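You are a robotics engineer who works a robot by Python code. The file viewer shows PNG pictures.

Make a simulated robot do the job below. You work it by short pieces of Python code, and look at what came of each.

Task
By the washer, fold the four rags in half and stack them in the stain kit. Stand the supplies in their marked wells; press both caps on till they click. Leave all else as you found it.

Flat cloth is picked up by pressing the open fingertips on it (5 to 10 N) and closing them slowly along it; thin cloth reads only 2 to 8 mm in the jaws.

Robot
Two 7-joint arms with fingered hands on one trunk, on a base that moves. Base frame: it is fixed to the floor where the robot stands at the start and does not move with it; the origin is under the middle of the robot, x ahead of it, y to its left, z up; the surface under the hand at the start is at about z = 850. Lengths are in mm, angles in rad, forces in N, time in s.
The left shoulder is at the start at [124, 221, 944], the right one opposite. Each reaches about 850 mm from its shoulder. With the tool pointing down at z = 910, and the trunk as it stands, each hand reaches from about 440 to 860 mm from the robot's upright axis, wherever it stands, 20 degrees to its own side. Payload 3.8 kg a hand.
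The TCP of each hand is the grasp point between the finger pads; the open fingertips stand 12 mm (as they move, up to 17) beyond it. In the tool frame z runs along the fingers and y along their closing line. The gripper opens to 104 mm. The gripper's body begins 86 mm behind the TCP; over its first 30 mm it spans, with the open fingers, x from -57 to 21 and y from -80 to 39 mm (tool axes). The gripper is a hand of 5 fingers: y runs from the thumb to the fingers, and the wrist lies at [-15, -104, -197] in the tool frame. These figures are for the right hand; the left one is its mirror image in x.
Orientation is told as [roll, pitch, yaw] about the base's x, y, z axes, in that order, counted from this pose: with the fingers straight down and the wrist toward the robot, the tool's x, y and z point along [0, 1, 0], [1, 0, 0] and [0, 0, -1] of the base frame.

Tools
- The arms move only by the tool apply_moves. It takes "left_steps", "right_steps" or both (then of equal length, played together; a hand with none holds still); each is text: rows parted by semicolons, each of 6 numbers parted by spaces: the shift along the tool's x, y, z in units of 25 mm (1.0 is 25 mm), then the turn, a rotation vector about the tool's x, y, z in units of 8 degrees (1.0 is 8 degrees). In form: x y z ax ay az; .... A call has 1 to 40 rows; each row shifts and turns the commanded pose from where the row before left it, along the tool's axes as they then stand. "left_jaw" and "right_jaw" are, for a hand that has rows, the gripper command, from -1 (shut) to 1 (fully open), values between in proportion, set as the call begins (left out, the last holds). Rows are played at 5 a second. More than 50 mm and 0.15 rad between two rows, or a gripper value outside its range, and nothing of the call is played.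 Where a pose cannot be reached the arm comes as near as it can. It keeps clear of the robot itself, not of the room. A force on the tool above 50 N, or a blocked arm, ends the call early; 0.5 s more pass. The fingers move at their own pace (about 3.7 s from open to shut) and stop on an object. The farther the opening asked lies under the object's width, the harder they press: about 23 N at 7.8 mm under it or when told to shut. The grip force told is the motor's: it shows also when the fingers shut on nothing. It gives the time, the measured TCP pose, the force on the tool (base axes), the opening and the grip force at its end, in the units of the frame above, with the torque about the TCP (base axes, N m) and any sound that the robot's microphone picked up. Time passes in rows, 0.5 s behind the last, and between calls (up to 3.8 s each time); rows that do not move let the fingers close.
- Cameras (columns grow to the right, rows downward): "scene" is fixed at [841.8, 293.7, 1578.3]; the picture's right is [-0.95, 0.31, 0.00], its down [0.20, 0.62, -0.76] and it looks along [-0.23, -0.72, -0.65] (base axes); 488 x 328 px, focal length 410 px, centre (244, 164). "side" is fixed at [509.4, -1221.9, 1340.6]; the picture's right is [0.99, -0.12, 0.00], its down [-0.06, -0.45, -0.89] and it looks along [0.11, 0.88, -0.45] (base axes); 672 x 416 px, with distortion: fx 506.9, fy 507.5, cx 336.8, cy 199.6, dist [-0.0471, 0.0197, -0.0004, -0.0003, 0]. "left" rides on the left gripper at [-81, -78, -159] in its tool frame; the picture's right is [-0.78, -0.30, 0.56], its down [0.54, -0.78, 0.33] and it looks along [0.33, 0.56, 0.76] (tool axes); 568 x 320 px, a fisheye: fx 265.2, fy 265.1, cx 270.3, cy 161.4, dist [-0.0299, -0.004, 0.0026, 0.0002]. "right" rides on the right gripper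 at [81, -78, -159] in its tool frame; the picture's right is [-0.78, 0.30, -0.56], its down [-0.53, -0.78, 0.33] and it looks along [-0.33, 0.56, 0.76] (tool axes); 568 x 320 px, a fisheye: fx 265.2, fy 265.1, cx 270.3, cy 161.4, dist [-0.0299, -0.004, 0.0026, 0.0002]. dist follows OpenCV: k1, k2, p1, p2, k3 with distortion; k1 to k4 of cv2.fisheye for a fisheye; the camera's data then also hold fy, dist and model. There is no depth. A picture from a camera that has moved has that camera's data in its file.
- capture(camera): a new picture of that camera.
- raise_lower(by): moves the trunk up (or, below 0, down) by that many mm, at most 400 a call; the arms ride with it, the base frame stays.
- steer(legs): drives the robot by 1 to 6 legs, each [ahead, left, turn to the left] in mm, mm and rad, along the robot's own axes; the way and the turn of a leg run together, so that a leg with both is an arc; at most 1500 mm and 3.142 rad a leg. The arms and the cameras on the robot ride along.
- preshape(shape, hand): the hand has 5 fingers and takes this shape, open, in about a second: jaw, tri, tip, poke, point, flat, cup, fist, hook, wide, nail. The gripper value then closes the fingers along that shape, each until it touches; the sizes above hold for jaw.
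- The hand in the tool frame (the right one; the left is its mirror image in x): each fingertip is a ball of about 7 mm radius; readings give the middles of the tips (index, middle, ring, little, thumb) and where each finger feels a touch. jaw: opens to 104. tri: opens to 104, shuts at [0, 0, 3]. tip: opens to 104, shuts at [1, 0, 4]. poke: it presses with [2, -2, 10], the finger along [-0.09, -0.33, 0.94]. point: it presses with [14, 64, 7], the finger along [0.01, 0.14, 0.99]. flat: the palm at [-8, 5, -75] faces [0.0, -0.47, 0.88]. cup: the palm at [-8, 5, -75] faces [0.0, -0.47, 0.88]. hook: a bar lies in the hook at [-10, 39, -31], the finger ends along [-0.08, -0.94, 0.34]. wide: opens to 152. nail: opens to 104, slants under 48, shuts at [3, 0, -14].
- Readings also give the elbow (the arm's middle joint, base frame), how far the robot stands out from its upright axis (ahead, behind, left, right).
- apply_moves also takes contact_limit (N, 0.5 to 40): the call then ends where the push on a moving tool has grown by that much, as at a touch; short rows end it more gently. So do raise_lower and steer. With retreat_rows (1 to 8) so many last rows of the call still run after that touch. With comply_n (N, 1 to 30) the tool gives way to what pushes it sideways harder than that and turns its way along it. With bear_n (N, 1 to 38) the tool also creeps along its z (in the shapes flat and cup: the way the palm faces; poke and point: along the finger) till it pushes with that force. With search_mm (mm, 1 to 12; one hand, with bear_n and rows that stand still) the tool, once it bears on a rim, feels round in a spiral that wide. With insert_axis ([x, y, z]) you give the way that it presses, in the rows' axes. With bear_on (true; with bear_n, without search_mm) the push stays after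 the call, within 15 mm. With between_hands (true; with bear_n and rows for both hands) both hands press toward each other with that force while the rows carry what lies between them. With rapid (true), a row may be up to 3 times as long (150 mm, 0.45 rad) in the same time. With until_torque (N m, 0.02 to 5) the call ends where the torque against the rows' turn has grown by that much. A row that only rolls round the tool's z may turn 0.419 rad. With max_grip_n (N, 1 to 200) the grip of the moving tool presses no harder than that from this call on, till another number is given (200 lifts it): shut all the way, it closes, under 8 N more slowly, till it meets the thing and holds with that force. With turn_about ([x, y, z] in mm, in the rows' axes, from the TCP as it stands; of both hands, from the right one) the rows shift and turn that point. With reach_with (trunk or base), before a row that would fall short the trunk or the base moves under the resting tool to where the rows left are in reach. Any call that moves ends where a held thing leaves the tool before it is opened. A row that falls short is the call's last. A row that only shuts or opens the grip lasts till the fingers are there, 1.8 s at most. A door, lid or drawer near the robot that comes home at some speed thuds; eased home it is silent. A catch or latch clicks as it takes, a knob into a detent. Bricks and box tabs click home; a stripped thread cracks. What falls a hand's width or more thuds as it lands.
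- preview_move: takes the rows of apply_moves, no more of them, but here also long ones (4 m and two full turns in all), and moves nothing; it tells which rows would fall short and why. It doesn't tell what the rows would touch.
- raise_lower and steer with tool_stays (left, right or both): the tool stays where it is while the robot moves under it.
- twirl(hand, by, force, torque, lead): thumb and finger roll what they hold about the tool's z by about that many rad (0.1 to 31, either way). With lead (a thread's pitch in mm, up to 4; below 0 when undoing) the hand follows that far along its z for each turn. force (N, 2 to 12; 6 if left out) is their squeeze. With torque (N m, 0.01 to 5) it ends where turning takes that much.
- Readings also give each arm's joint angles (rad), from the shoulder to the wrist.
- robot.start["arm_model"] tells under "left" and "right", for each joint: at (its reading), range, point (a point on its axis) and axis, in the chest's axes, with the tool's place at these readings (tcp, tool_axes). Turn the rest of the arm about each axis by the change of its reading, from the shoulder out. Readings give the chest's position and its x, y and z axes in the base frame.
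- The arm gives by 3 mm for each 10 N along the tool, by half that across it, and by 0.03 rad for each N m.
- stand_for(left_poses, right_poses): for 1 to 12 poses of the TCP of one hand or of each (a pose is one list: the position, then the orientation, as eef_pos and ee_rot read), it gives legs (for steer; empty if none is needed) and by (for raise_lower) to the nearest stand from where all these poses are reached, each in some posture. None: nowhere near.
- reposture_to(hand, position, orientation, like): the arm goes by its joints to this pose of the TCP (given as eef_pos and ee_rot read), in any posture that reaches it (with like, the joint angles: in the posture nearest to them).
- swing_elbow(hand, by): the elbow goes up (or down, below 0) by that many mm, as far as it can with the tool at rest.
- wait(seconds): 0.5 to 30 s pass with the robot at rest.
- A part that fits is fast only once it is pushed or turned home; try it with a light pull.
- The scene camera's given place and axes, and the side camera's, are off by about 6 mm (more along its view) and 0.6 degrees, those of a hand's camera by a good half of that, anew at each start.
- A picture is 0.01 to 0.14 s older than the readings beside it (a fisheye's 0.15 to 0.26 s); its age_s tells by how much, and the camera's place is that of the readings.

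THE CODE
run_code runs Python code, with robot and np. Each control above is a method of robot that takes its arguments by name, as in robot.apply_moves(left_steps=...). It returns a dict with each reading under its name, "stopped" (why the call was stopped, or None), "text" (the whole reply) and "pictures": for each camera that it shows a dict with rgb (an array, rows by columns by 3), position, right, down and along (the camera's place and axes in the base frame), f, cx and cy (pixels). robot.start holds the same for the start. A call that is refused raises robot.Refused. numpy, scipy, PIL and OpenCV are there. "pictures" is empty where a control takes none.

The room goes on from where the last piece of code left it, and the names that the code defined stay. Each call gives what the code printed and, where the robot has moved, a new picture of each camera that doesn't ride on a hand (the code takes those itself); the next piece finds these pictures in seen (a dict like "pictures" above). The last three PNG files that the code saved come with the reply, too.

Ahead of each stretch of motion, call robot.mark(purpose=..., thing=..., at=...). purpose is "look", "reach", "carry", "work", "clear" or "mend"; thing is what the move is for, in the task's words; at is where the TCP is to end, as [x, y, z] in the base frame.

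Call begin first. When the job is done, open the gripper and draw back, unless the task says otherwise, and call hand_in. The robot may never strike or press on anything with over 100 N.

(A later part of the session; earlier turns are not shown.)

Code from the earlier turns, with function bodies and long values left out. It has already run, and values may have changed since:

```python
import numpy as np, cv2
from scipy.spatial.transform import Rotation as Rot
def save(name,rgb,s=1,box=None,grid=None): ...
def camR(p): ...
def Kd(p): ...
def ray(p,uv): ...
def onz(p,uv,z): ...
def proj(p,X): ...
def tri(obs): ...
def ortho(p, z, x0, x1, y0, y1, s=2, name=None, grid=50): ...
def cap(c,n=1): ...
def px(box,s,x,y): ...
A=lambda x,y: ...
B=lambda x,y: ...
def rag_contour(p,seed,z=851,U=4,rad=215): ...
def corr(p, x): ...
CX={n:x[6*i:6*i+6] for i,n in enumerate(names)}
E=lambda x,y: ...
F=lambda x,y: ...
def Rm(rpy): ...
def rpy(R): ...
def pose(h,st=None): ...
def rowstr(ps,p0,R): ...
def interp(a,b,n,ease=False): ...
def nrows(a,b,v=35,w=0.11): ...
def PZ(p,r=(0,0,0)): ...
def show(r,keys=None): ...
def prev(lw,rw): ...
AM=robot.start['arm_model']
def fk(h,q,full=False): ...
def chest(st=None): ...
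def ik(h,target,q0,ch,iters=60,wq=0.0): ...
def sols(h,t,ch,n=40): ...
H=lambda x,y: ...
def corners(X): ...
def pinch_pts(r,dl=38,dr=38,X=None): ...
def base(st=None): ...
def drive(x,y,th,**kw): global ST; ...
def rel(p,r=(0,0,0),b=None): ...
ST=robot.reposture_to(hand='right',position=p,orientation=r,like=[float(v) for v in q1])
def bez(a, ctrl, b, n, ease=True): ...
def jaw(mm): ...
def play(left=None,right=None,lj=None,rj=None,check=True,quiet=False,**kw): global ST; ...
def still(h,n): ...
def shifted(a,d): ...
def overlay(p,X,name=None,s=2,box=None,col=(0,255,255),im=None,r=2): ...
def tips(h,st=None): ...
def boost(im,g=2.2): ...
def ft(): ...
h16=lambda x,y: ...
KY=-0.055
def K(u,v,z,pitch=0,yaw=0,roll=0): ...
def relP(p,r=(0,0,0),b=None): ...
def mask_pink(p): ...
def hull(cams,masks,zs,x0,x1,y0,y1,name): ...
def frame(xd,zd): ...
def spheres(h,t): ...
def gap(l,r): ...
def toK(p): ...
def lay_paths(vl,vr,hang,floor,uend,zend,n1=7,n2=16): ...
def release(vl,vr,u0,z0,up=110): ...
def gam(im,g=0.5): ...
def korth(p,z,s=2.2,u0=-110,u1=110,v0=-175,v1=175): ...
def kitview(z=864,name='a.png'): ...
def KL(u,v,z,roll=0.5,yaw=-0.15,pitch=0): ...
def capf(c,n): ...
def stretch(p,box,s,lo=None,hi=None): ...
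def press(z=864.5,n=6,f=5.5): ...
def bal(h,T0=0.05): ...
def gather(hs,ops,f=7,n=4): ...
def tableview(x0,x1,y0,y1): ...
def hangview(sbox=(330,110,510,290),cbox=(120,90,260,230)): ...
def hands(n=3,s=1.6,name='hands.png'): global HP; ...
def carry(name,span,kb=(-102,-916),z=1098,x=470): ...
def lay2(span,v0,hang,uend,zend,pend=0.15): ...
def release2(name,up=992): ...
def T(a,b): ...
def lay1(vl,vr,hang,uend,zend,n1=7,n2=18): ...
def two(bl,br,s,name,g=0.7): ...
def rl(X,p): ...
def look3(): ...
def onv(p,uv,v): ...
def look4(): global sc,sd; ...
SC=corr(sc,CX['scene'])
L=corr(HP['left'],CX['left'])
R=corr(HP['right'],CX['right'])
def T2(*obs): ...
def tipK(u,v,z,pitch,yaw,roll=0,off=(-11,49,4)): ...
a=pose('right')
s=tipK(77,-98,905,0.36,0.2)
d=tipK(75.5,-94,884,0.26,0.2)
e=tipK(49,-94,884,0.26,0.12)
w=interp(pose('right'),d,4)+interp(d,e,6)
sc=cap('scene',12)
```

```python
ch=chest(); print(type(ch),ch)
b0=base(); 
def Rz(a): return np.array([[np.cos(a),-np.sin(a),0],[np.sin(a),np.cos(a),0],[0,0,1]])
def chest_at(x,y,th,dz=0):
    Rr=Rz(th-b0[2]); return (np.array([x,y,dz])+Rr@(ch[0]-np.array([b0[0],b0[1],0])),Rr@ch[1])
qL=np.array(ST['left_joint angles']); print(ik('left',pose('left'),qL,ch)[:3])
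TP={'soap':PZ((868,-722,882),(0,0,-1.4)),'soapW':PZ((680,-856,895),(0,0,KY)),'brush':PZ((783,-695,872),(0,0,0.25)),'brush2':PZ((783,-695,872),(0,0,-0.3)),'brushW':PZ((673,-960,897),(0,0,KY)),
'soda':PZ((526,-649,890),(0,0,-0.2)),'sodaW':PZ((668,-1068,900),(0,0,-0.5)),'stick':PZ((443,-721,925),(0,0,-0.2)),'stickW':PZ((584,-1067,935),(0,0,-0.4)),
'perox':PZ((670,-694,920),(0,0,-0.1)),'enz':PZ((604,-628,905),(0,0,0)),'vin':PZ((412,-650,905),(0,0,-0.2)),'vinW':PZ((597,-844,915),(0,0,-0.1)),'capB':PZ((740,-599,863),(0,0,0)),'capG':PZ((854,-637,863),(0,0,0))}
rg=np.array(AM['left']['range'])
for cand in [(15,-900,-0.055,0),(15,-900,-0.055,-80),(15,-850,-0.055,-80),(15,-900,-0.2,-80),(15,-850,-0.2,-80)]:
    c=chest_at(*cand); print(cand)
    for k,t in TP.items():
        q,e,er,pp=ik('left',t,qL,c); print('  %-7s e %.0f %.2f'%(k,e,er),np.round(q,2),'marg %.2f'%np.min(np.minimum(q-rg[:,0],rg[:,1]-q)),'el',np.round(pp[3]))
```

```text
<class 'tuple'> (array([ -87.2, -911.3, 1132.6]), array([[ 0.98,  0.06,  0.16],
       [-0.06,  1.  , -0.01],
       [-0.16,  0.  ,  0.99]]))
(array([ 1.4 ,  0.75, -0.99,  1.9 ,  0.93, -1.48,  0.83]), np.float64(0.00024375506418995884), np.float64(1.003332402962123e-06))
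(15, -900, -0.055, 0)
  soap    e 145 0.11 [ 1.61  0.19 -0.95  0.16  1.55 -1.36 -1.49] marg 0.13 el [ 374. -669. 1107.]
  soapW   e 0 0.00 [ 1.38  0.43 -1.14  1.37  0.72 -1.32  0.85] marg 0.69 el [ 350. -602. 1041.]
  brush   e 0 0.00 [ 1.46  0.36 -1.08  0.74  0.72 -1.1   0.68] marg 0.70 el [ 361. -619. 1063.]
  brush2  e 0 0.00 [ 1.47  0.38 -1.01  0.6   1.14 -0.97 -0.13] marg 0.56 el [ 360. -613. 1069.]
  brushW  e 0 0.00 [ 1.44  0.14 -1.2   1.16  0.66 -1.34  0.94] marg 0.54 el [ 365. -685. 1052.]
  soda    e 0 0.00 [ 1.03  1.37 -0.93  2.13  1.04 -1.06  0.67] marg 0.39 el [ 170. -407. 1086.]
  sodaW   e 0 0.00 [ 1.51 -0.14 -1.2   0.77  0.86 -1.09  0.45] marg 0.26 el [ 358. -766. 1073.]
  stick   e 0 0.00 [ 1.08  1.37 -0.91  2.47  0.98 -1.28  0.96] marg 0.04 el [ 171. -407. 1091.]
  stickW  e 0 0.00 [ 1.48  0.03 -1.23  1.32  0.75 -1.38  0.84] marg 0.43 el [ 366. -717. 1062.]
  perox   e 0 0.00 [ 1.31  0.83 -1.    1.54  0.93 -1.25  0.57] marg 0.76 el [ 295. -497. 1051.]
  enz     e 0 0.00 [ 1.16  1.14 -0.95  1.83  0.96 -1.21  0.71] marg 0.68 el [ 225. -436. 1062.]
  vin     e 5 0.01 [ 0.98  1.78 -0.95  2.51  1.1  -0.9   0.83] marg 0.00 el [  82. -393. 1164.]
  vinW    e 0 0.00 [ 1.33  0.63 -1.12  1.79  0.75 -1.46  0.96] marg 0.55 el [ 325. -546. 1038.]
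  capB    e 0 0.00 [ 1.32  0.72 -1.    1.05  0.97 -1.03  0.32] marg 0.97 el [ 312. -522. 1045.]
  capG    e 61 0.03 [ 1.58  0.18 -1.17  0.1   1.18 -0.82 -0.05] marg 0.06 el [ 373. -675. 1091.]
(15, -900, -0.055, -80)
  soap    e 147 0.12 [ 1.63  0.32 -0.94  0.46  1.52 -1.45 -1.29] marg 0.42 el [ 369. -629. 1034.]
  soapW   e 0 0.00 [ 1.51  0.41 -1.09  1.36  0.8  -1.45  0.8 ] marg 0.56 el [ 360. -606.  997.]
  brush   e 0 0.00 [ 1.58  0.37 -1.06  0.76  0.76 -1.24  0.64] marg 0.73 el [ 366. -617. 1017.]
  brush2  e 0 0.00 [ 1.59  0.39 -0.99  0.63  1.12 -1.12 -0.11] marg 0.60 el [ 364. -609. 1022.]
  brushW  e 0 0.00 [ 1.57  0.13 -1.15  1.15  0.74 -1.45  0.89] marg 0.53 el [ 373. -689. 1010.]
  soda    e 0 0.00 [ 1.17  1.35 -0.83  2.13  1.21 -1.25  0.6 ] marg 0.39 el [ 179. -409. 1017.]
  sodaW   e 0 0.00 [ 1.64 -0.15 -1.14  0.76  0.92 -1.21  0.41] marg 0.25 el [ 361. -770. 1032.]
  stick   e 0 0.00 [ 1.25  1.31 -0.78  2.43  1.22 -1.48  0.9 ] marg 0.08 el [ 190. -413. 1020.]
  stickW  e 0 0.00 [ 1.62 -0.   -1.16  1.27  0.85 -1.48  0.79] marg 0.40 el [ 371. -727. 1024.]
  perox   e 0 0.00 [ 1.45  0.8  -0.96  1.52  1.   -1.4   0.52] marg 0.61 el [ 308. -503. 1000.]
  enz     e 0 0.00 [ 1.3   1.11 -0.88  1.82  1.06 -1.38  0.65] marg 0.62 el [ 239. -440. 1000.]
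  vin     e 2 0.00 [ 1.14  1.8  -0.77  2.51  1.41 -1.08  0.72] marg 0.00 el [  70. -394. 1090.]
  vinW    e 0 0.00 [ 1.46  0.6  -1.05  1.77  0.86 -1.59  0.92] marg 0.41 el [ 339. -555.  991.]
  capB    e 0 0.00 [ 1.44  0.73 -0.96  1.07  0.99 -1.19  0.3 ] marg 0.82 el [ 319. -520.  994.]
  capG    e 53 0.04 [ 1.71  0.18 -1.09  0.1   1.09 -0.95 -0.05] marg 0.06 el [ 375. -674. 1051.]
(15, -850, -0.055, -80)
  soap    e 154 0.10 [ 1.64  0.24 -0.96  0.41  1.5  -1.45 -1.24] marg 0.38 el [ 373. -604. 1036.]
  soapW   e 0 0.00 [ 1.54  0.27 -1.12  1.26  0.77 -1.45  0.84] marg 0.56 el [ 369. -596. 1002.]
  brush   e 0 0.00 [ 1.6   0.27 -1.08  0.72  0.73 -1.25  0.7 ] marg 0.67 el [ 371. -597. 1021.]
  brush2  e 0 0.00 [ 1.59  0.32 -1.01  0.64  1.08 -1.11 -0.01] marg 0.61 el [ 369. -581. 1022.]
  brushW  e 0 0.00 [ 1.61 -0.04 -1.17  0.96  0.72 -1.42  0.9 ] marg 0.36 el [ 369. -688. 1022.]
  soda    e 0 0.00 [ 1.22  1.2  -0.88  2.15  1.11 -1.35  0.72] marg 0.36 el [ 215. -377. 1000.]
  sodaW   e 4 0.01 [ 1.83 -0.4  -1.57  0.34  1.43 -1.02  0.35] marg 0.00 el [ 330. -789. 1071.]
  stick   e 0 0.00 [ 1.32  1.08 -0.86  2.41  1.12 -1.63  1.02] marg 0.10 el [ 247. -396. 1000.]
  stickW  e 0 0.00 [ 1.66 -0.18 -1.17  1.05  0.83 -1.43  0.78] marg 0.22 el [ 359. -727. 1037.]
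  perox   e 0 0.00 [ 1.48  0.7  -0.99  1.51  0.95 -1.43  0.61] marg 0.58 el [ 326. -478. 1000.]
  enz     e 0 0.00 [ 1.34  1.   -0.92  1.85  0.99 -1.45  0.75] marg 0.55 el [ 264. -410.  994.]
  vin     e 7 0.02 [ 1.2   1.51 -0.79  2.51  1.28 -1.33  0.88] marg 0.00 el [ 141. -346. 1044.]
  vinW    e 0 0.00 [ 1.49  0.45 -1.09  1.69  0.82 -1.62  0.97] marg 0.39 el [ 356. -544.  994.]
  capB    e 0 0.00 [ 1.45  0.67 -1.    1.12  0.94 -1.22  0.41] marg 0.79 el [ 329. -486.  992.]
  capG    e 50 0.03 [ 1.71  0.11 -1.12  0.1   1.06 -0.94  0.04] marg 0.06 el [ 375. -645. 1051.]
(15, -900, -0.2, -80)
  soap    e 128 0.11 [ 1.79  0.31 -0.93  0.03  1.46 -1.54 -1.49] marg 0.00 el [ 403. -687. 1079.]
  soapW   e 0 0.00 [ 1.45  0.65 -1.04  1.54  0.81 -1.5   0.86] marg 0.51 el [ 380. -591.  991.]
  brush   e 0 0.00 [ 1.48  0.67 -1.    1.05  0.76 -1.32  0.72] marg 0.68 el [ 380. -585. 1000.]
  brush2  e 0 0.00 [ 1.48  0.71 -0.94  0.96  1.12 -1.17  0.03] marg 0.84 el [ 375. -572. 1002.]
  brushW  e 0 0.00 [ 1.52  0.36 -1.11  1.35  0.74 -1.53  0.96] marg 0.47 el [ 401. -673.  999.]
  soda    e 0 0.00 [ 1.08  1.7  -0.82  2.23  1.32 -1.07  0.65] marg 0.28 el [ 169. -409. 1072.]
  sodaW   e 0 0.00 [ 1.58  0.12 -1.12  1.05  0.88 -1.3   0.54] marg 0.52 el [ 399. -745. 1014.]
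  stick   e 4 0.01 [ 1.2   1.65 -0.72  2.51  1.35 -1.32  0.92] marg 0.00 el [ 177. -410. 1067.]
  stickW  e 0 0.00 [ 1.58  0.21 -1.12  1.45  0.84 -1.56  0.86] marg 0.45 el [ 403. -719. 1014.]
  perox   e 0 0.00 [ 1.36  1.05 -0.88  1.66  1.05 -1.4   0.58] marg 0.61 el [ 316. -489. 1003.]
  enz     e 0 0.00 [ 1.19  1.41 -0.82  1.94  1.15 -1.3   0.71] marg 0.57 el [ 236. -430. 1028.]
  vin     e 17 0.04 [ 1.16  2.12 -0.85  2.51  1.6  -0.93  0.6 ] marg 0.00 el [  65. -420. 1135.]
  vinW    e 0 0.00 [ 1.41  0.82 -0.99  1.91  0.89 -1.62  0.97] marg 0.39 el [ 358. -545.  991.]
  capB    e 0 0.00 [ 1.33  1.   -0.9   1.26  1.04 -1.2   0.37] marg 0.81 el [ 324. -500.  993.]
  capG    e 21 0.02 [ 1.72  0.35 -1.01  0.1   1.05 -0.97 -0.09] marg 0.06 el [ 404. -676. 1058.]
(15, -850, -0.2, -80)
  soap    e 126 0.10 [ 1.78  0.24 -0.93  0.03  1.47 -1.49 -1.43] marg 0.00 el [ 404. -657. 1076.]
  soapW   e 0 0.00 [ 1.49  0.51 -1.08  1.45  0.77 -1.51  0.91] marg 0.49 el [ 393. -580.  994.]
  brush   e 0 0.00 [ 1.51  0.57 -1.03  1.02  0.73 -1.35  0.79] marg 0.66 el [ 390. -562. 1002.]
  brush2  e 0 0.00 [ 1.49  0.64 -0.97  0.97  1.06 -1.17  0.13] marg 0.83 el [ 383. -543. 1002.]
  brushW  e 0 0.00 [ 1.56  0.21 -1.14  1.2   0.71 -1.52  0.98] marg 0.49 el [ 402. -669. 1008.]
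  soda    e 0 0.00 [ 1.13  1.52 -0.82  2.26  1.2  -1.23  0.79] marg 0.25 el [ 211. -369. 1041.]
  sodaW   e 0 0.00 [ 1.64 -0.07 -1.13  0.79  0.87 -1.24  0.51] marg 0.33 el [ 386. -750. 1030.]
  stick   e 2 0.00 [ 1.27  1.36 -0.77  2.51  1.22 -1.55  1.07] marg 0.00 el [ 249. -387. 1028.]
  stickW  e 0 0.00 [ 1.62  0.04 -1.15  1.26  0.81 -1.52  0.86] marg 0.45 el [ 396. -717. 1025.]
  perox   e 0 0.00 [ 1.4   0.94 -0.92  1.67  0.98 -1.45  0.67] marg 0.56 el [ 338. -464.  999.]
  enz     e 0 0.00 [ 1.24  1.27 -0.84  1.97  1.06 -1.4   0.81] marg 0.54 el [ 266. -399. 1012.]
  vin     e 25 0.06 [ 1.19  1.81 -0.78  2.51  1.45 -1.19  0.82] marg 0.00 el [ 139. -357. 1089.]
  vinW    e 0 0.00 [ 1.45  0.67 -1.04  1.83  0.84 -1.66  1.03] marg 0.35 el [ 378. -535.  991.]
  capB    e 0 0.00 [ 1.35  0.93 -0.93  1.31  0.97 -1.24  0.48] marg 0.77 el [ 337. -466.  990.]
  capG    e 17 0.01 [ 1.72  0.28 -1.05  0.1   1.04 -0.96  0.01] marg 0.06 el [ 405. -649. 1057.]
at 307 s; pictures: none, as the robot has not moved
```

```python
print({k:robot.start[k] for k in robot.start if k.startswith('chest') or k.startswith('stands') or k.startswith('trunk')})
c0=chest(robot.start); 
def chest_h(x,y,th,h):
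    Rb=Rz(-b0[2]); p1=Rb@(ch[0]-np.array([b0[0],b0[1],0])); R1=Rb@ch[1]; t=h/150
    p=c0[0]*(1-t)+p1*t; Rr=Rot.from_rotvec(Rot.from_matrix(R1@c0[1].T).as_rotvec()*t).as_matrix()@c0[1]
    return (np.array([x,y,0])+Rz(th)@p,Rz(th)@Rr)
TP['soap']=PZ((868,-722,888),(0,0,0.2)); TP['soapW']=PZ((680,-856,898),(0,0,KY-1.57)); TP['stick']=PZ((443,-721,925),(0,0,-0.7)); TP['vin']=PZ((412,-650,905),(0,0,-0.9))
for cand in [(15,-900,-0.25,150),(15,-900,-0.35,150),(15,-900,-0.25,90),(30,-860,-0.3,110)]:
    c=chest_h(*cand); print(cand)
    for k,t in TP.items():
        q,e,er,pp=ik('left',t,qL,c); print('  %-7s e %.0f %.2f'%(k,e,er),np.round(q,2),'marg %.2f'%np.min(np.minimum(q-rg[:,0],rg[:,1]-q)),'el',np.round(pp[3]))
hands(4,name='h.png',s=2)
```

```text
{'trunk travel left (down, up)': [-56.0, 401.0], 'stands out': [570.0, 320.0, 340.0, 570.0], 'chest position': [87.3, 0.0, 960.1], 'chest axes': [[0.9146, 0.0001, -0.4044], [0.0, 1.0, 0.0001], [0.4044, -0.0001, 0.9146]]}
(15, -900, -0.25, 150)
  soap    e 21 0.02 [ 1.64  0.25 -1.12  0.1   0.9  -0.9   0.37] marg 0.06 el [ 414. -728. 1110.]
  soapW   e 0 0.00 [ 1.41  0.58 -0.97  0.92  1.68 -1.45 -1.14] marg 0.56 el [ 398. -627. 1059.]
  brush   e 0 0.00 [ 1.32  0.76 -1.    1.11  0.73 -1.2   0.8 ] marg 0.81 el [ 376. -577. 1048.]
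  brush2  e 0 0.00 [ 1.31  0.81 -0.96  1.02  1.13 -1.02  0.06] marg 0.98 el [ 370. -564. 1051.]
  brushW  e 0 0.00 [ 1.37  0.46 -1.15  1.43  0.65 -1.43  1.04] marg 0.57 el [ 400. -662. 1041.]
  soda    e 0 0.00 [ 0.93  1.8  -0.97  2.26  1.12 -0.81  0.8 ] marg 0.25 el [ 176. -415. 1168.]
  sodaW   e 0 0.00 [ 1.44  0.23 -1.16  1.15  0.8  -1.2   0.61] marg 0.63 el [ 404. -732. 1052.]
  stick   e 0 0.00 [ 0.99  1.94 -0.92  2.49  1.51 -0.71  0.26] marg 0.03 el [ 144. -416. 1195.]
  stickW  e 0 0.00 [ 1.43  0.32 -1.18  1.55  0.74 -1.47  0.93] marg 0.54 el [ 406. -706. 1051.]
  perox   e 0 0.00 [ 1.17  1.18 -0.91  1.74  1.01 -1.2   0.66] marg 0.78 el [ 304. -477. 1071.]
  enz     e 0 0.00 [ 1.    1.54 -0.9   1.99  1.07 -1.05  0.83] marg 0.52 el [ 228. -427. 1119.]
  vin     e 0 0.00 [ 1.12  2.16 -1.22  2.42  2.03 -0.63 -0.59] marg 0.10 el [  80. -424. 1215.]
  vinW    e 0 0.00 [ 1.23  0.93 -1.03  1.98  0.78 -1.47  1.05] marg 0.53 el [ 348. -531. 1046.]
  capB    e 0 0.00 [ 1.15  1.09 -0.92  1.29  1.04 -1.01  0.43] marg 0.99 el [ 319. -495. 1055.]
  capG    e 17 0.01 [ 1.6   0.38 -1.04  0.04  1.16 -0.83 -0.14] marg 0.01 el [ 414. -686. 1104.]
(15, -900, -0.35, 150)
  soap    e 0 0.00 [ 1.61  0.41 -0.97  0.19  0.79 -0.94  0.38] marg 0.16 el [ 434. -720. 1107.]
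  soapW   e 0 0.00 [ 1.33  0.77 -0.92  1.09  1.72 -1.43 -1.08] marg 0.58 el [ 407. -610. 1053.]
  brush   e 0 0.00 [ 1.24  0.95 -0.97  1.24  0.77 -1.21  0.86] marg 0.80 el [ 382. -563. 1051.]
  brush2  e 0 0.00 [ 1.22  1.   -0.92  1.15  1.17 -1.    0.11] marg 1.00 el [ 374. -549. 1054.]
  brushW  e 0 0.00 [ 1.33  0.62 -1.11  1.55  0.66 -1.46  1.08] marg 0.54 el [ 415. -654. 1039.]
  soda    e 0 0.00 [ 0.94  2.01 -1.07  2.32  1.14 -0.68  0.84] marg 0.20 el [ 179. -433. 1207.]
  sodaW   e 0 0.00 [ 1.4   0.39 -1.13  1.29  0.79 -1.24  0.67] marg 0.76 el [ 423. -722. 1046.]
  stick   e 5 0.01 [ 1.02  2.14 -1.02  2.51  1.64 -0.6   0.15] marg 0.00 el [ 143. -437. 1226.]
  stickW  e 0 0.00 [ 1.4   0.46 -1.15  1.66  0.74 -1.5   0.98] marg 0.50 el [ 424. -702. 1048.]
  perox   e 0 0.00 [ 1.09  1.39 -0.89  1.82  1.07 -1.13  0.71] marg 0.70 el [ 305. -471. 1096.]
  enz     e 0 0.00 [ 0.96  1.77 -0.95  2.05  1.13 -0.91  0.89] marg 0.46 el [ 229. -435. 1162.]
  vin     e 0 0.00 [ 1.25  2.33 -1.38  2.45  2.07 -0.65 -0.67] marg 0.06 el [  73. -441. 1215.]
  vinW    e 0 0.00 [ 1.18  1.11 -0.99  2.07  0.82 -1.46  1.1 ] marg 0.44 el [ 357. -525. 1059.]
  capB    e 0 0.00 [ 1.05  1.29 -0.91  1.39  1.11 -0.95  0.49] marg 1.05 el [ 321. -486. 1075.]
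  capG    e 0 0.00 [ 1.46  0.68 -0.92  0.43  1.03 -0.92  0.04] marg 0.39 el [ 421. -638. 1077.]
(15, -900, -0.25, 90)
  soap    e 0 0.00 [ 1.73  0.44 -0.97  0.52  0.75 -1.17  0.48] marg 0.48 el [ 441. -674. 1042.]
  soapW   e 0 0.00 [ 1.54  0.67 -0.89  1.14  1.68 -1.55 -0.97] marg 0.45 el [ 420. -608. 1000.]
  brush   e 0 0.00 [ 1.46  0.86 -0.93  1.3   0.77 -1.38  0.8 ] marg 0.62 el [ 394. -557.  993.]
  brush2  e 0 0.00 [ 1.44  0.91 -0.87  1.23  1.13 -1.19  0.13] marg 0.82 el [ 385. -543.  995.]
  brushW  e 0 0.00 [ 1.55  0.5  -1.07  1.57  0.72 -1.61  1.03] marg 0.39 el [ 432. -659.  990.]
  soda    e 0 0.00 [ 1.13  1.97 -0.86  2.35  1.4  -0.88  0.68] marg 0.16 el [ 161. -424. 1129.]
  sodaW   e 0 0.00 [ 1.6   0.27 -1.09  1.31  0.83 -1.39  0.65] marg 0.62 el [ 437. -726. 1000.]
  stick   e 5 0.01 [ 1.26  2.06 -0.79  2.51  1.86 -0.87  0.12] marg 0.00 el [ 130. -426. 1135.]
  stickW  e 0 0.00 [ 1.62  0.31 -1.09  1.64  0.81 -1.64  0.94] marg 0.37 el [ 438. -714. 1004.]
  perox   e 0 0.00 [ 1.33  1.24 -0.79  1.83  1.1  -1.38  0.64] marg 0.63 el [ 323. -473. 1015.]
  enz     e 0 0.00 [ 1.15  1.66 -0.77  2.08  1.24 -1.16  0.77] marg 0.43 el [ 230. -426. 1073.]
  vin     e 0 0.00 [ 1.44  2.31 -1.13  2.47  2.19 -0.88 -0.59] marg 0.04 el [  53. -442. 1134.]
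  vinW    e 0 0.00 [ 1.42  0.95 -0.92  2.07  0.91 -1.65  1.04] marg 0.35 el [ 379. -535.  993.]
  capB    e 0 0.00 [ 1.27  1.2  -0.81  1.46  1.08 -1.18  0.44] marg 0.83 el [ 328. -480. 1003.]
  capG    e 0 0.00 [ 1.62  0.67 -0.9   0.65  0.95 -1.1   0.14] marg 0.62 el [ 423. -608. 1019.]
(30, -860, -0.3, 110)
  soap    e 0 0.00 [ 1.6   0.54 -0.99  0.73  0.72 -1.21  0.63] marg 0.69 el [ 453. -626. 1041.]
  soapW   e 0 0.00 [ 1.45  0.7  -0.91  1.22  1.67 -1.47 -0.9 ] marg 0.54 el [ 435. -577. 1012.]
  brush   e 0 0.00 [ 1.37  0.89 -0.95  1.39  0.74 -1.39  0.92] marg 0.62 el [ 410. -525. 1009.]
  brush2  e 0 0.00 [ 1.34  0.97 -0.9   1.34  1.09 -1.15  0.27] marg 0.86 el [ 397. -505. 1012.]
  brushW  e 0 0.00 [ 1.49  0.47 -1.11  1.55  0.67 -1.6   1.11] marg 0.40 el [ 448. -646. 1006.]
  soda    e 0 0.00 [ 1.07  1.96 -0.9   2.45  1.23 -0.89  0.88] marg 0.06 el [ 195. -389. 1151.]
  sodaW   e 0 0.00 [ 1.55  0.23 -1.13  1.26  0.79 -1.35  0.71] marg 0.64 el [ 449. -715. 1017.]
  stick   e 23 0.06 [ 1.14  1.95 -0.77  2.51  1.72 -0.89  0.29] marg 0.00 el [ 192. -388. 1149.]
  stickW  e 0 0.00 [ 1.56  0.27 -1.13  1.59  0.76 -1.62  1.  ] marg 0.39 el [ 451. -706. 1021.]
  perox   e 0 0.00 [ 1.25  1.27 -0.83  1.92  1.04 -1.35  0.78] marg 0.59 el [ 343. -441. 1038.]
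  enz     e 0 0.00 [ 1.1   1.69 -0.82  2.18  1.15 -1.15  0.93] marg 0.33 el [ 255. -393. 1100.]
  vin     e 16 0.04 [ 1.31  2.3  -1.14  2.51  2.15 -0.78 -0.53] marg 0.00 el [  92. -403. 1170.]
  vinW    e 0 0.00 [ 1.36  0.92 -0.98  2.09  0.83 -1.67  1.14] marg 0.34 el [ 406. -519. 1008.]
  capB    e 0 0.00 [ 1.18  1.26 -0.86  1.58  1.04 -1.13  0.6 ] marg 0.87 el [ 340. -441. 1029.]
  capG    e 0 0.00 [ 1.47  0.77 -0.92  0.87  0.93 -1.11  0.31] marg 0.84 el [ 429. -557. 1022.]
at 307 s; pictures: h.png
```

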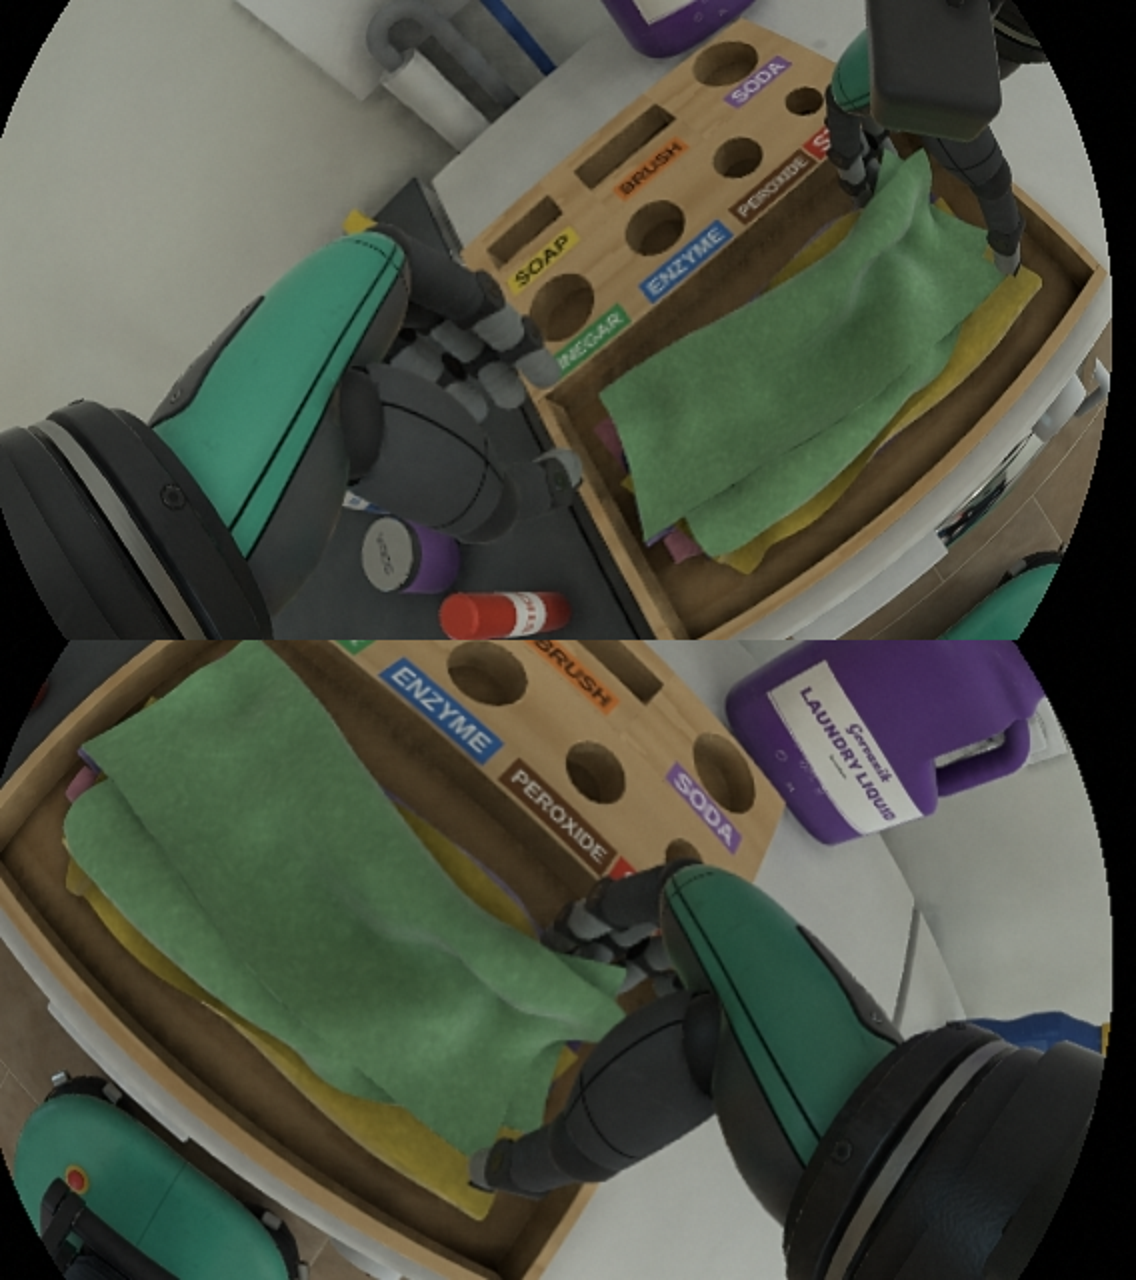

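```python
a=pose('right'); b=tipK(68,-95,892,0.26,0.12); g=relP((510,-335,1015),(0,-0.1,0.9))
w=interp(a,b,3)+bez(b,[b[0]+[12,-5,90],g[0]*0.5+b[0]*0.5+[0,0,60]],g,14)
print(min(gap(pose('left'),q)[0] for q in w),g[0])
robot.mark(purpose='clear',thing='yellow rag',at=[float(v) for v in g[0]])
play(None,w)
look3()
save('r.png',gam(HP['right']['rgb'],0.8),6,(20,60,260,260),20)
```

```text
60 [  383.63 -1276.79  1015.  ]
t 310.6 stopped: None
right [383.4, -1277.4, 1016.2] [0.005, -0.094, 0.831] F [0.2, 0.1, 0.6] T [-0.06, 0.05, 0.01] w 84.9 g 0.0 q [1.335, 1.379, -0.906, 1.703, 1.951, -1.236, -0.614] el [-2.0, -1421.0, 1114.1]
{"right joints allow a turn about the tool's z of": [3.665, -2.269], 'trunk travel left (down, up)': [-206.0, 250.0], 'robot x, y, heading': [-102.8, -908.4, -0.067], 'stands out': [620.0, 340.0, 480.0, 570.0], 'chest position': [-87.6, -911.4, 1133.4]}
at 311 s; pictures: scene, side, a.png, b.png, r.png
```

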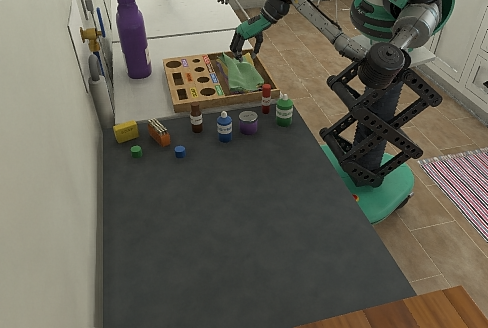

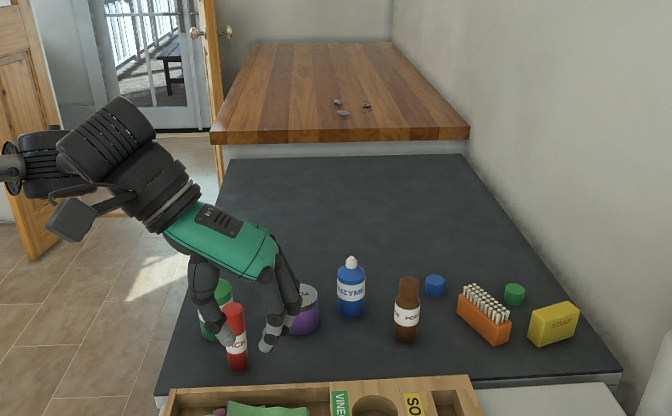

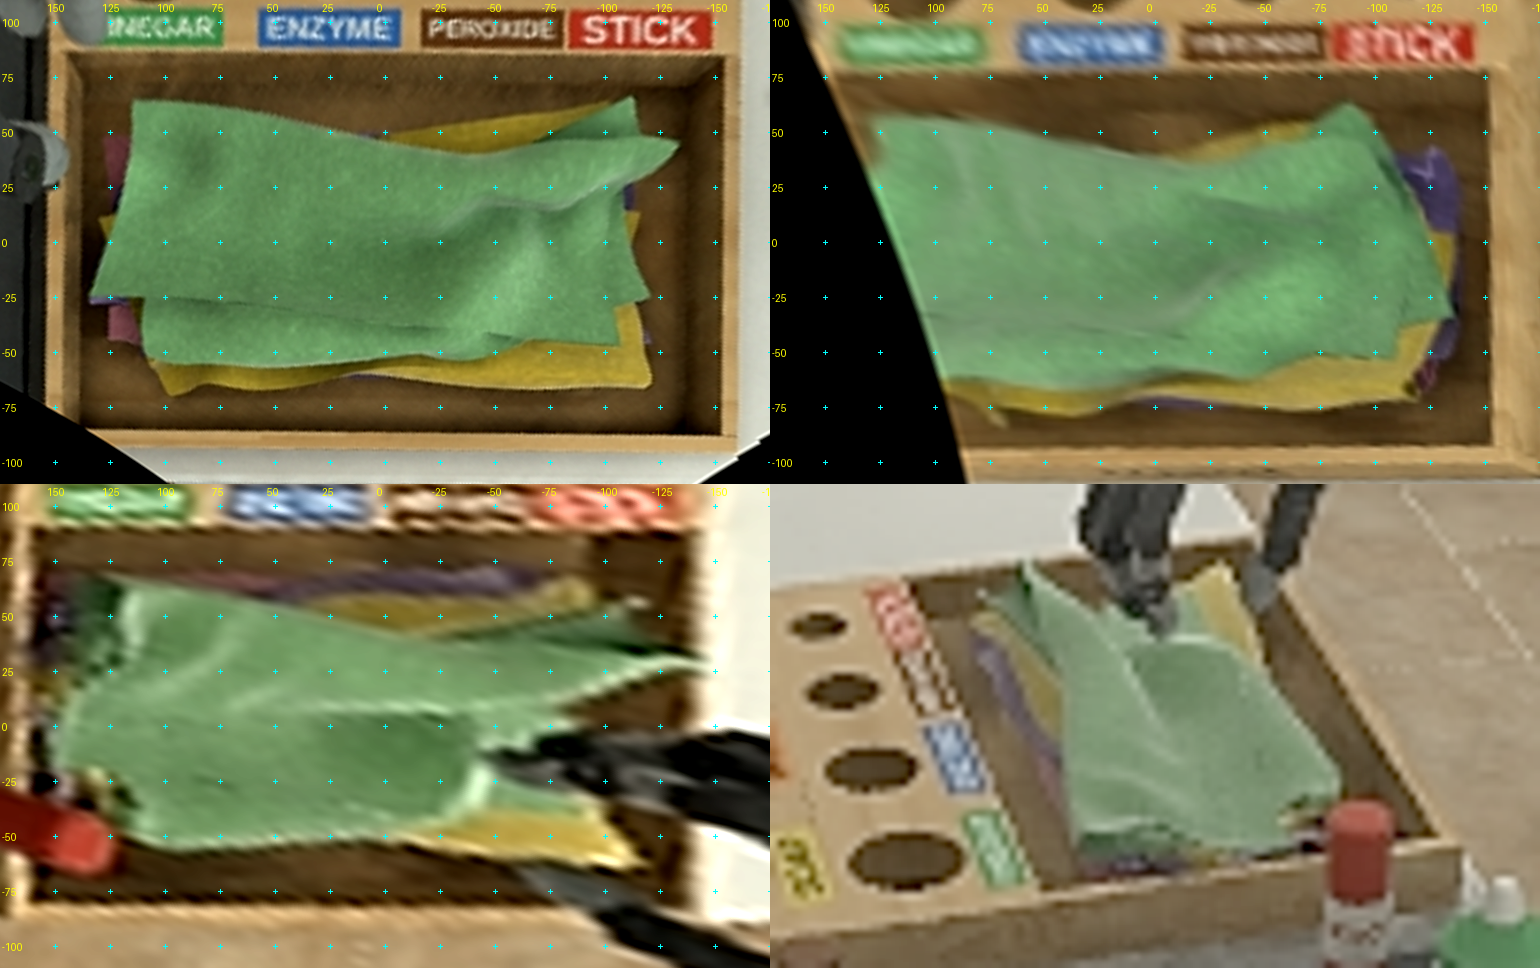

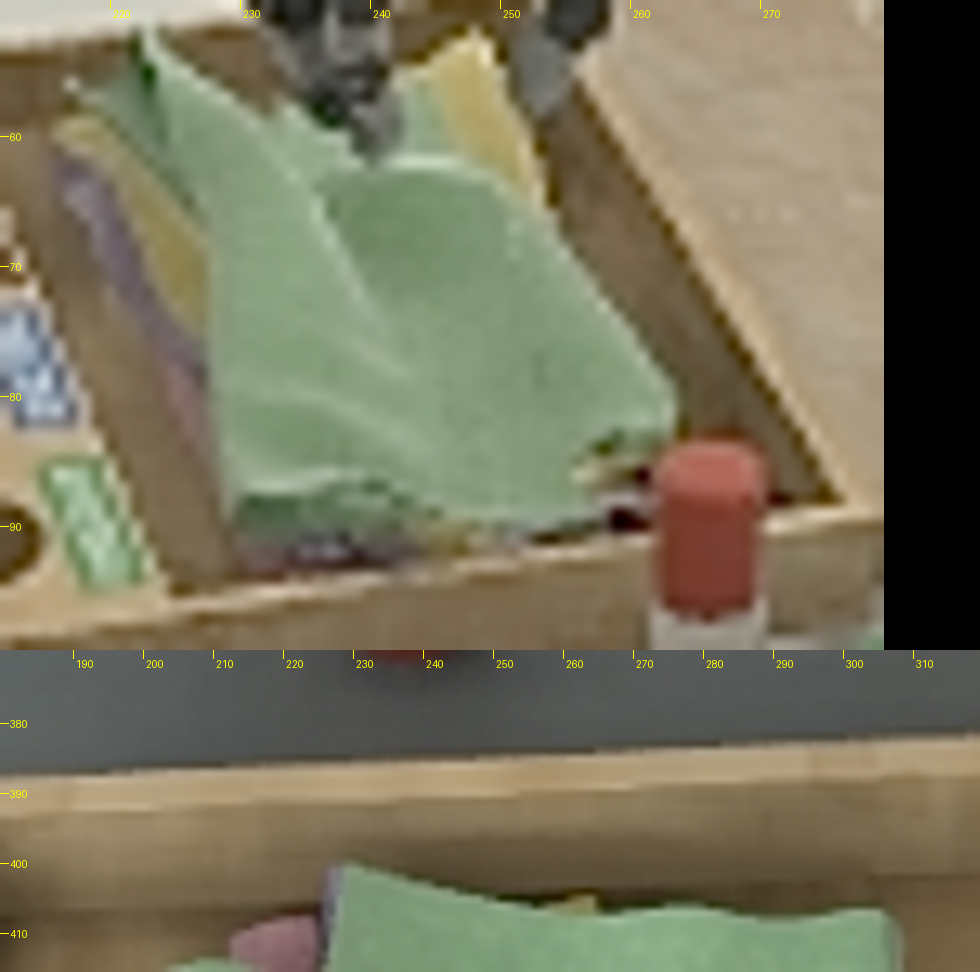

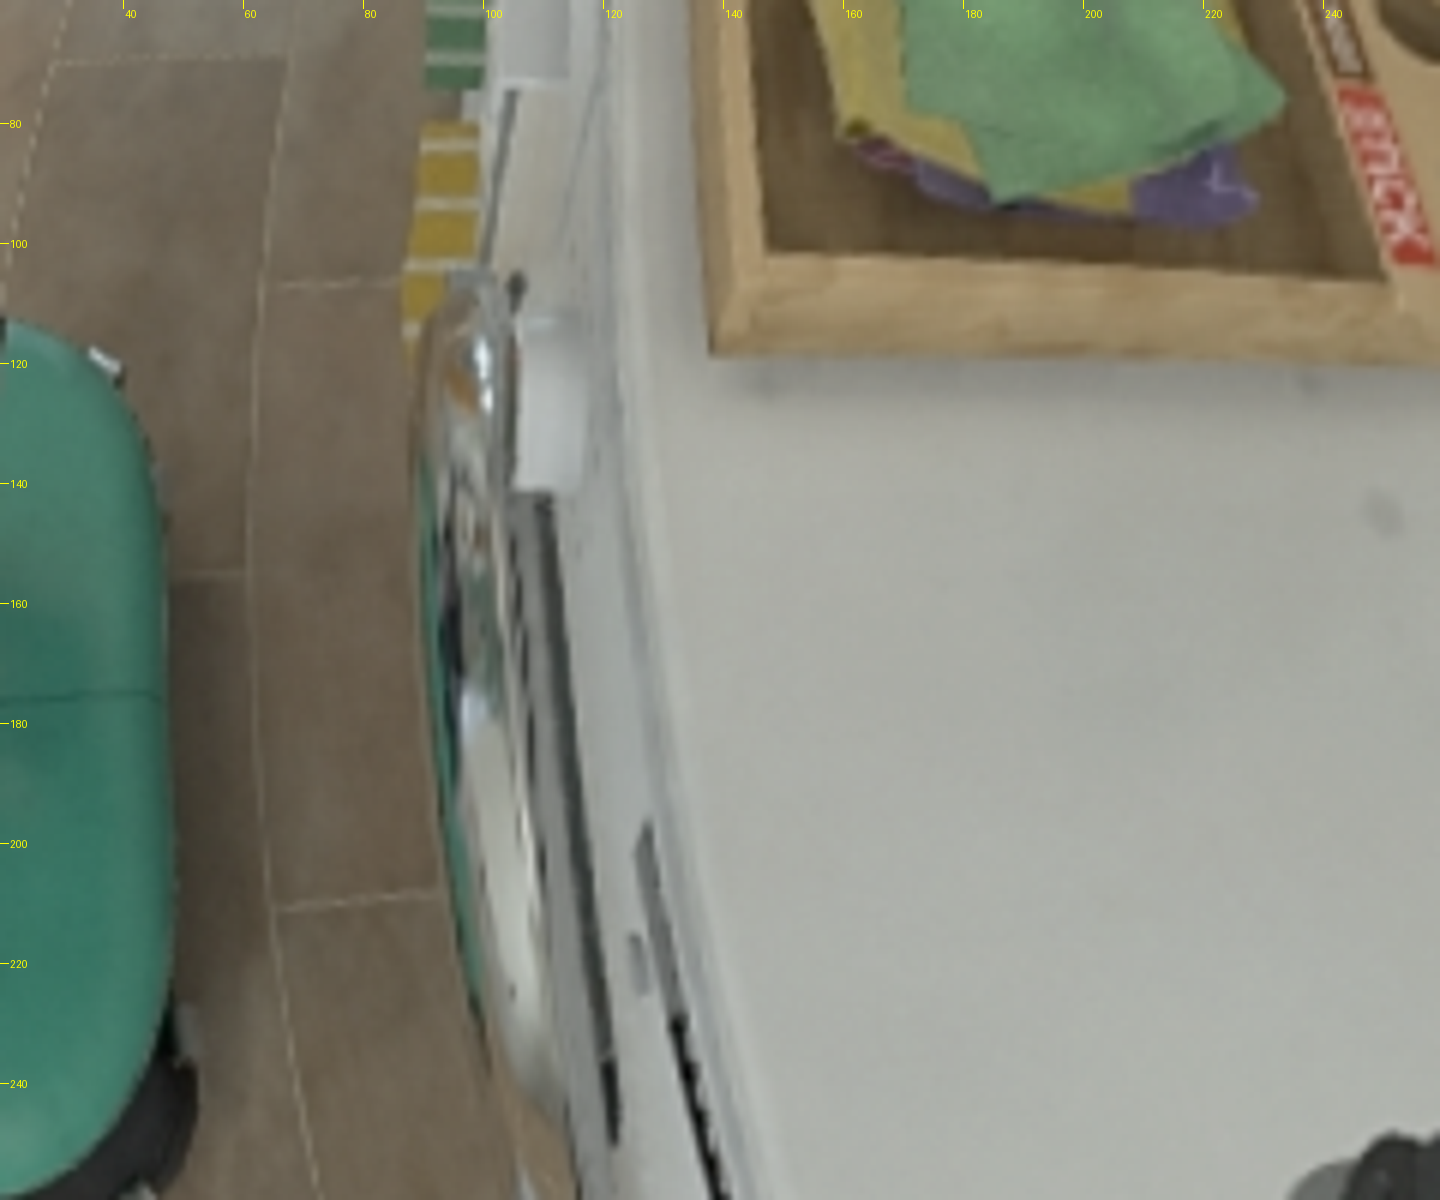

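```python
hands(12,name='h.png',s=2)
save('r.png',boost(HP['right']['rgb'],1.5),12,(135,0,265,115),10)
R=corr(HP['right'],CX['right'])
for z in (120,200,260):
    print(z,[np.round(onz(R,uv,z)[:2]) for uv in [(47,160),(48,200),(38,122),(51,240),(20,112)]])
for z in (400,500,600): print('door',z,[np.round(onz(R,uv,z)[:2]) for uv in [(89,150),(90,175),(94,215)]])
for z in (100,300,500,700): print('basket',z,[np.round(onz(R,uv,z)[:2]) for uv in [(90,70),(89,82),(86,110)]])
```

```text
120 [array([ 109., -804.]), array([  99., -969.]), array([  62., -621.]), array([   84., -1122.]), array([ -40., -558.])]
200 [array([ 120., -841.]), array([ 111., -994.]), array([  77., -672.]), array([   97., -1135.]), array([ -18., -614.])]
260 [array([ 128., -869.]), array([  120., -1013.]), array([  88., -711.]), array([  107., -1145.]), array([  -1., -656.])]
door 400 [array([ 294., -918.]), array([ 288., -999.]), array([  280., -1119.])]
door 500 [array([ 289., -967.]), array([  284., -1038.]), array([  277., -1142.])]
door 600 [array([  285., -1016.]), array([  280., -1076.]), array([  274., -1165.])]
basket 100 [array([ 324., -321.]), array([ 321., -401.]), array([ 305., -568.])]
basket 300 [array([ 312., -503.]), array([ 309., -568.]), array([ 296., -703.])]
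basket 500 [array([ 299., -685.]), array([ 297., -735.]), array([ 287., -839.])]
basket 700 [array([ 287., -866.]), array([ 285., -902.]), array([ 278., -975.])]
at 311 s; pictures: h.png, r.png
```

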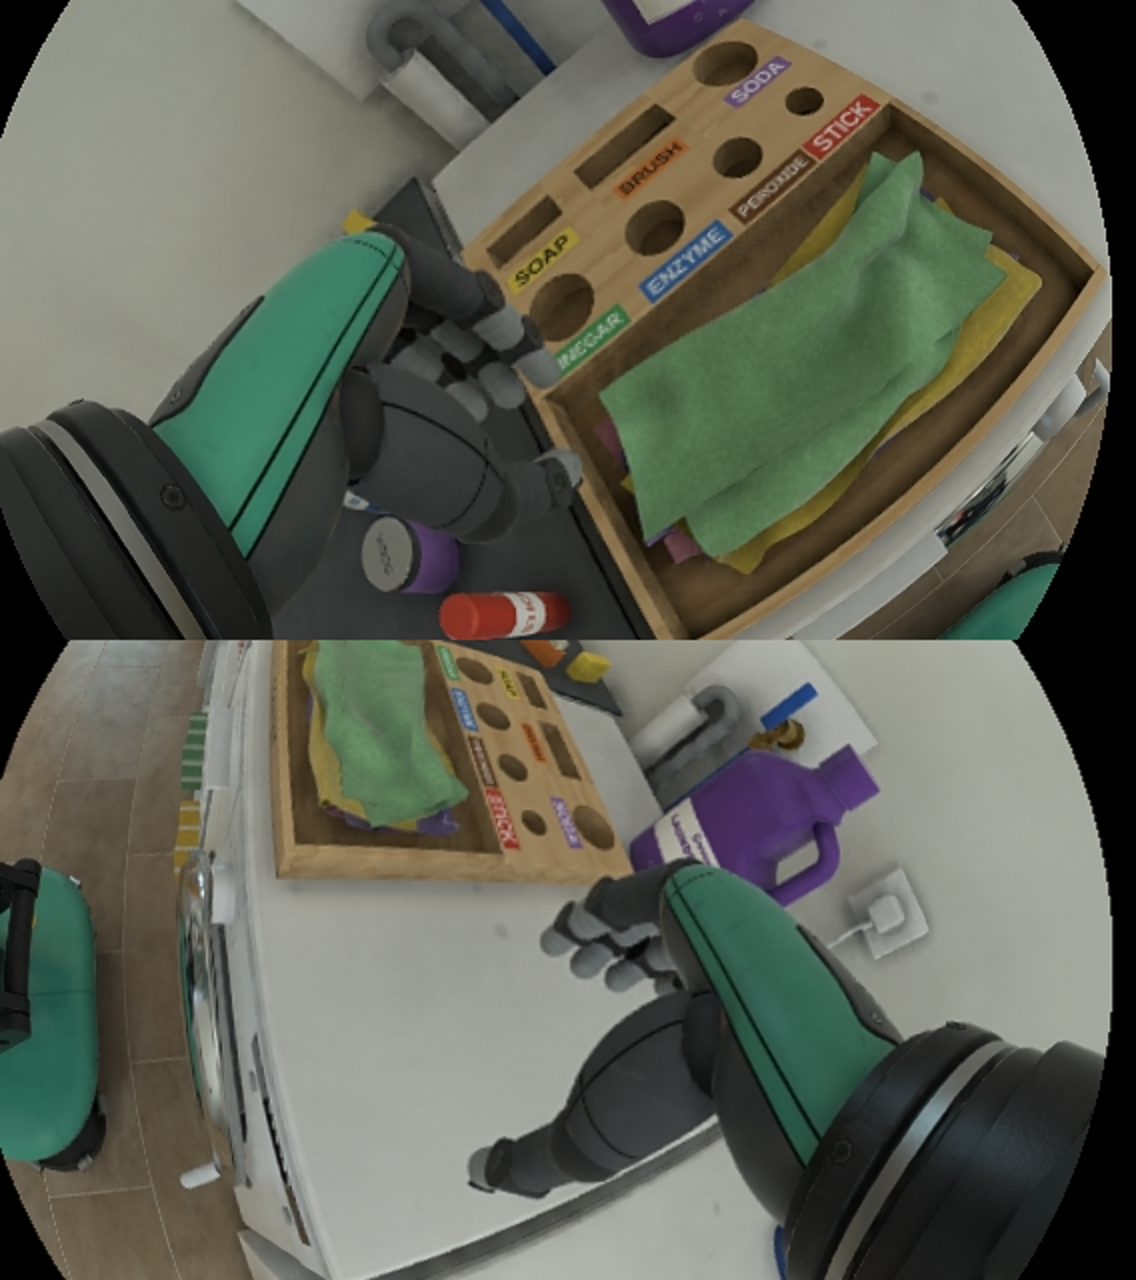

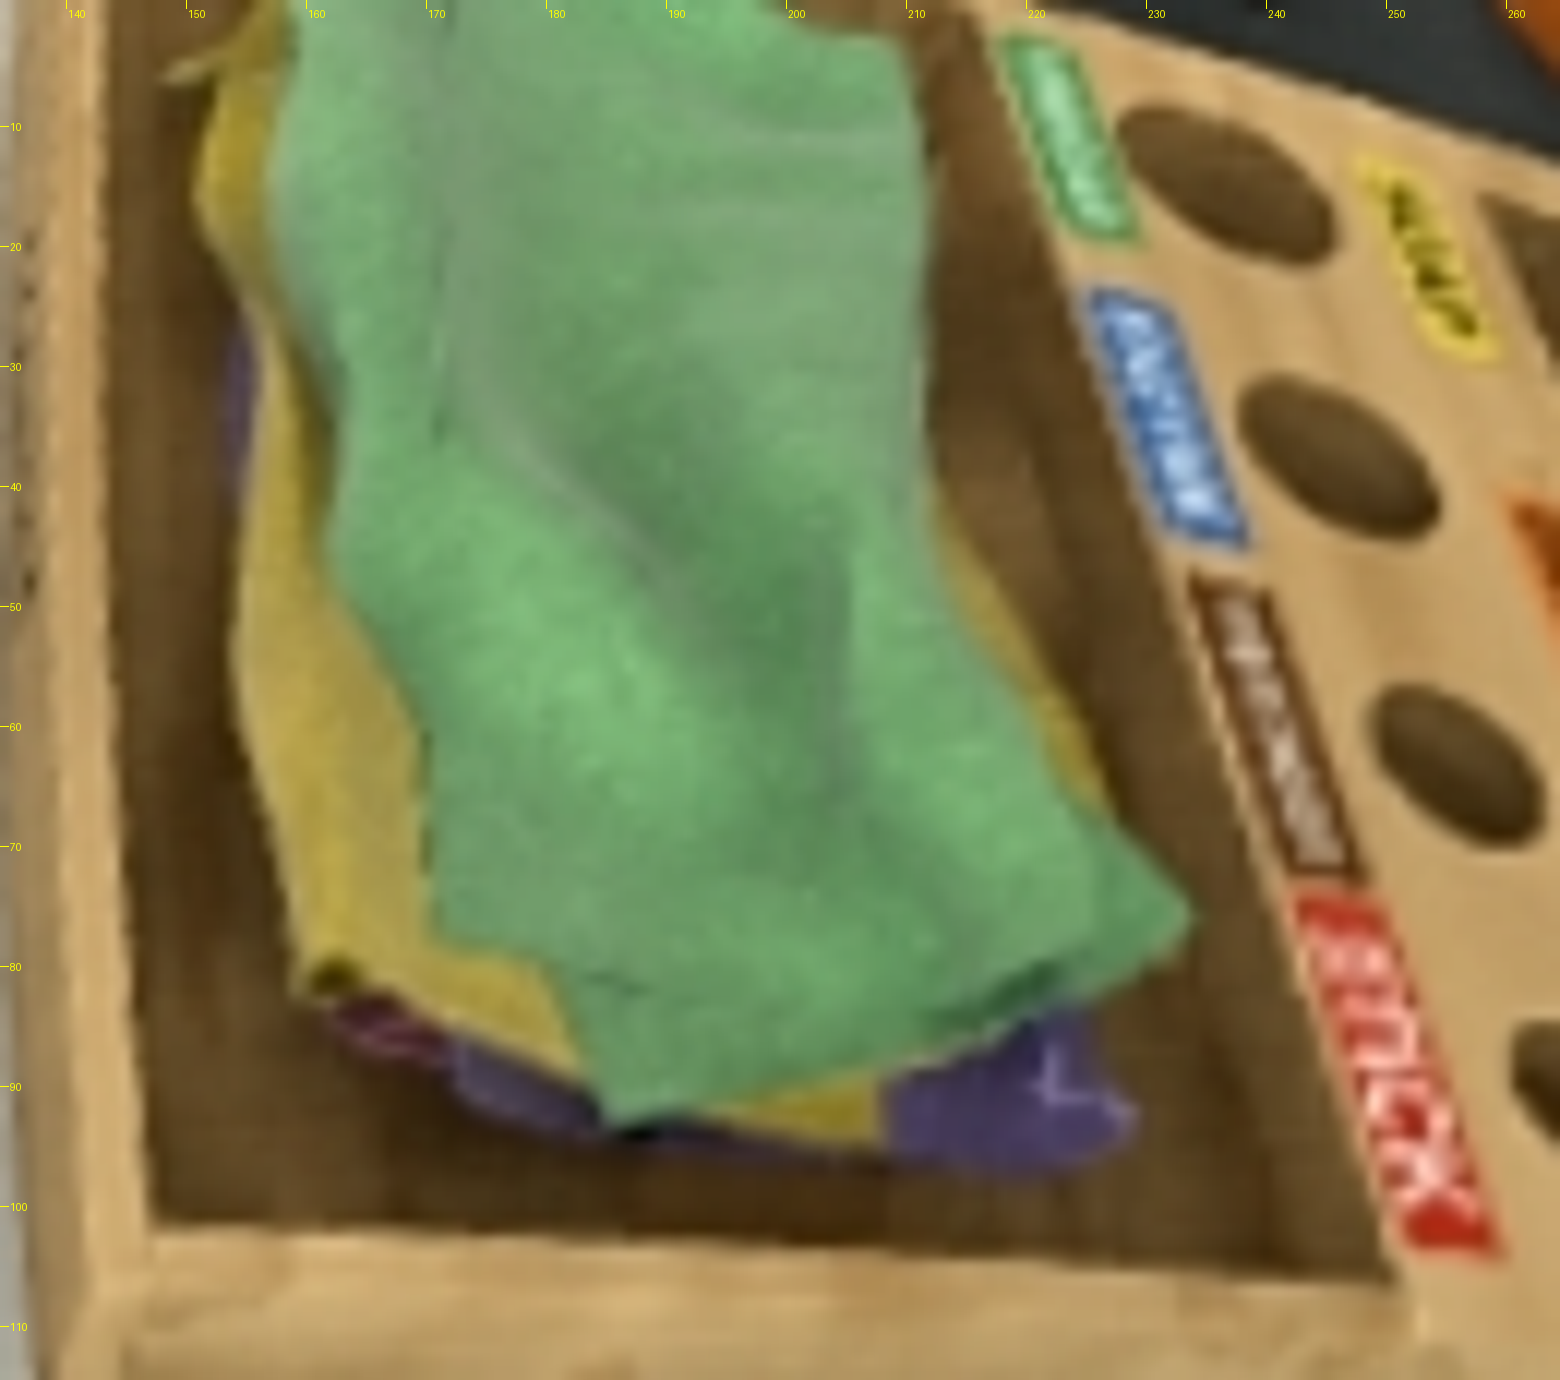

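```python
sd=cap('side',20); sc=cap('scene',20); SD=corr(sd,CX['side']); SC=corr(sc,CX['scene'])
save('a.png',gam(sd['rgb'],0.8),11,(450,272,590,356),10)
save('b.png',gam(sc['rgb'],0.7),18,(108,112,192,164),5)
```

```text
at 311 s; pictures: a.png, b.png
```

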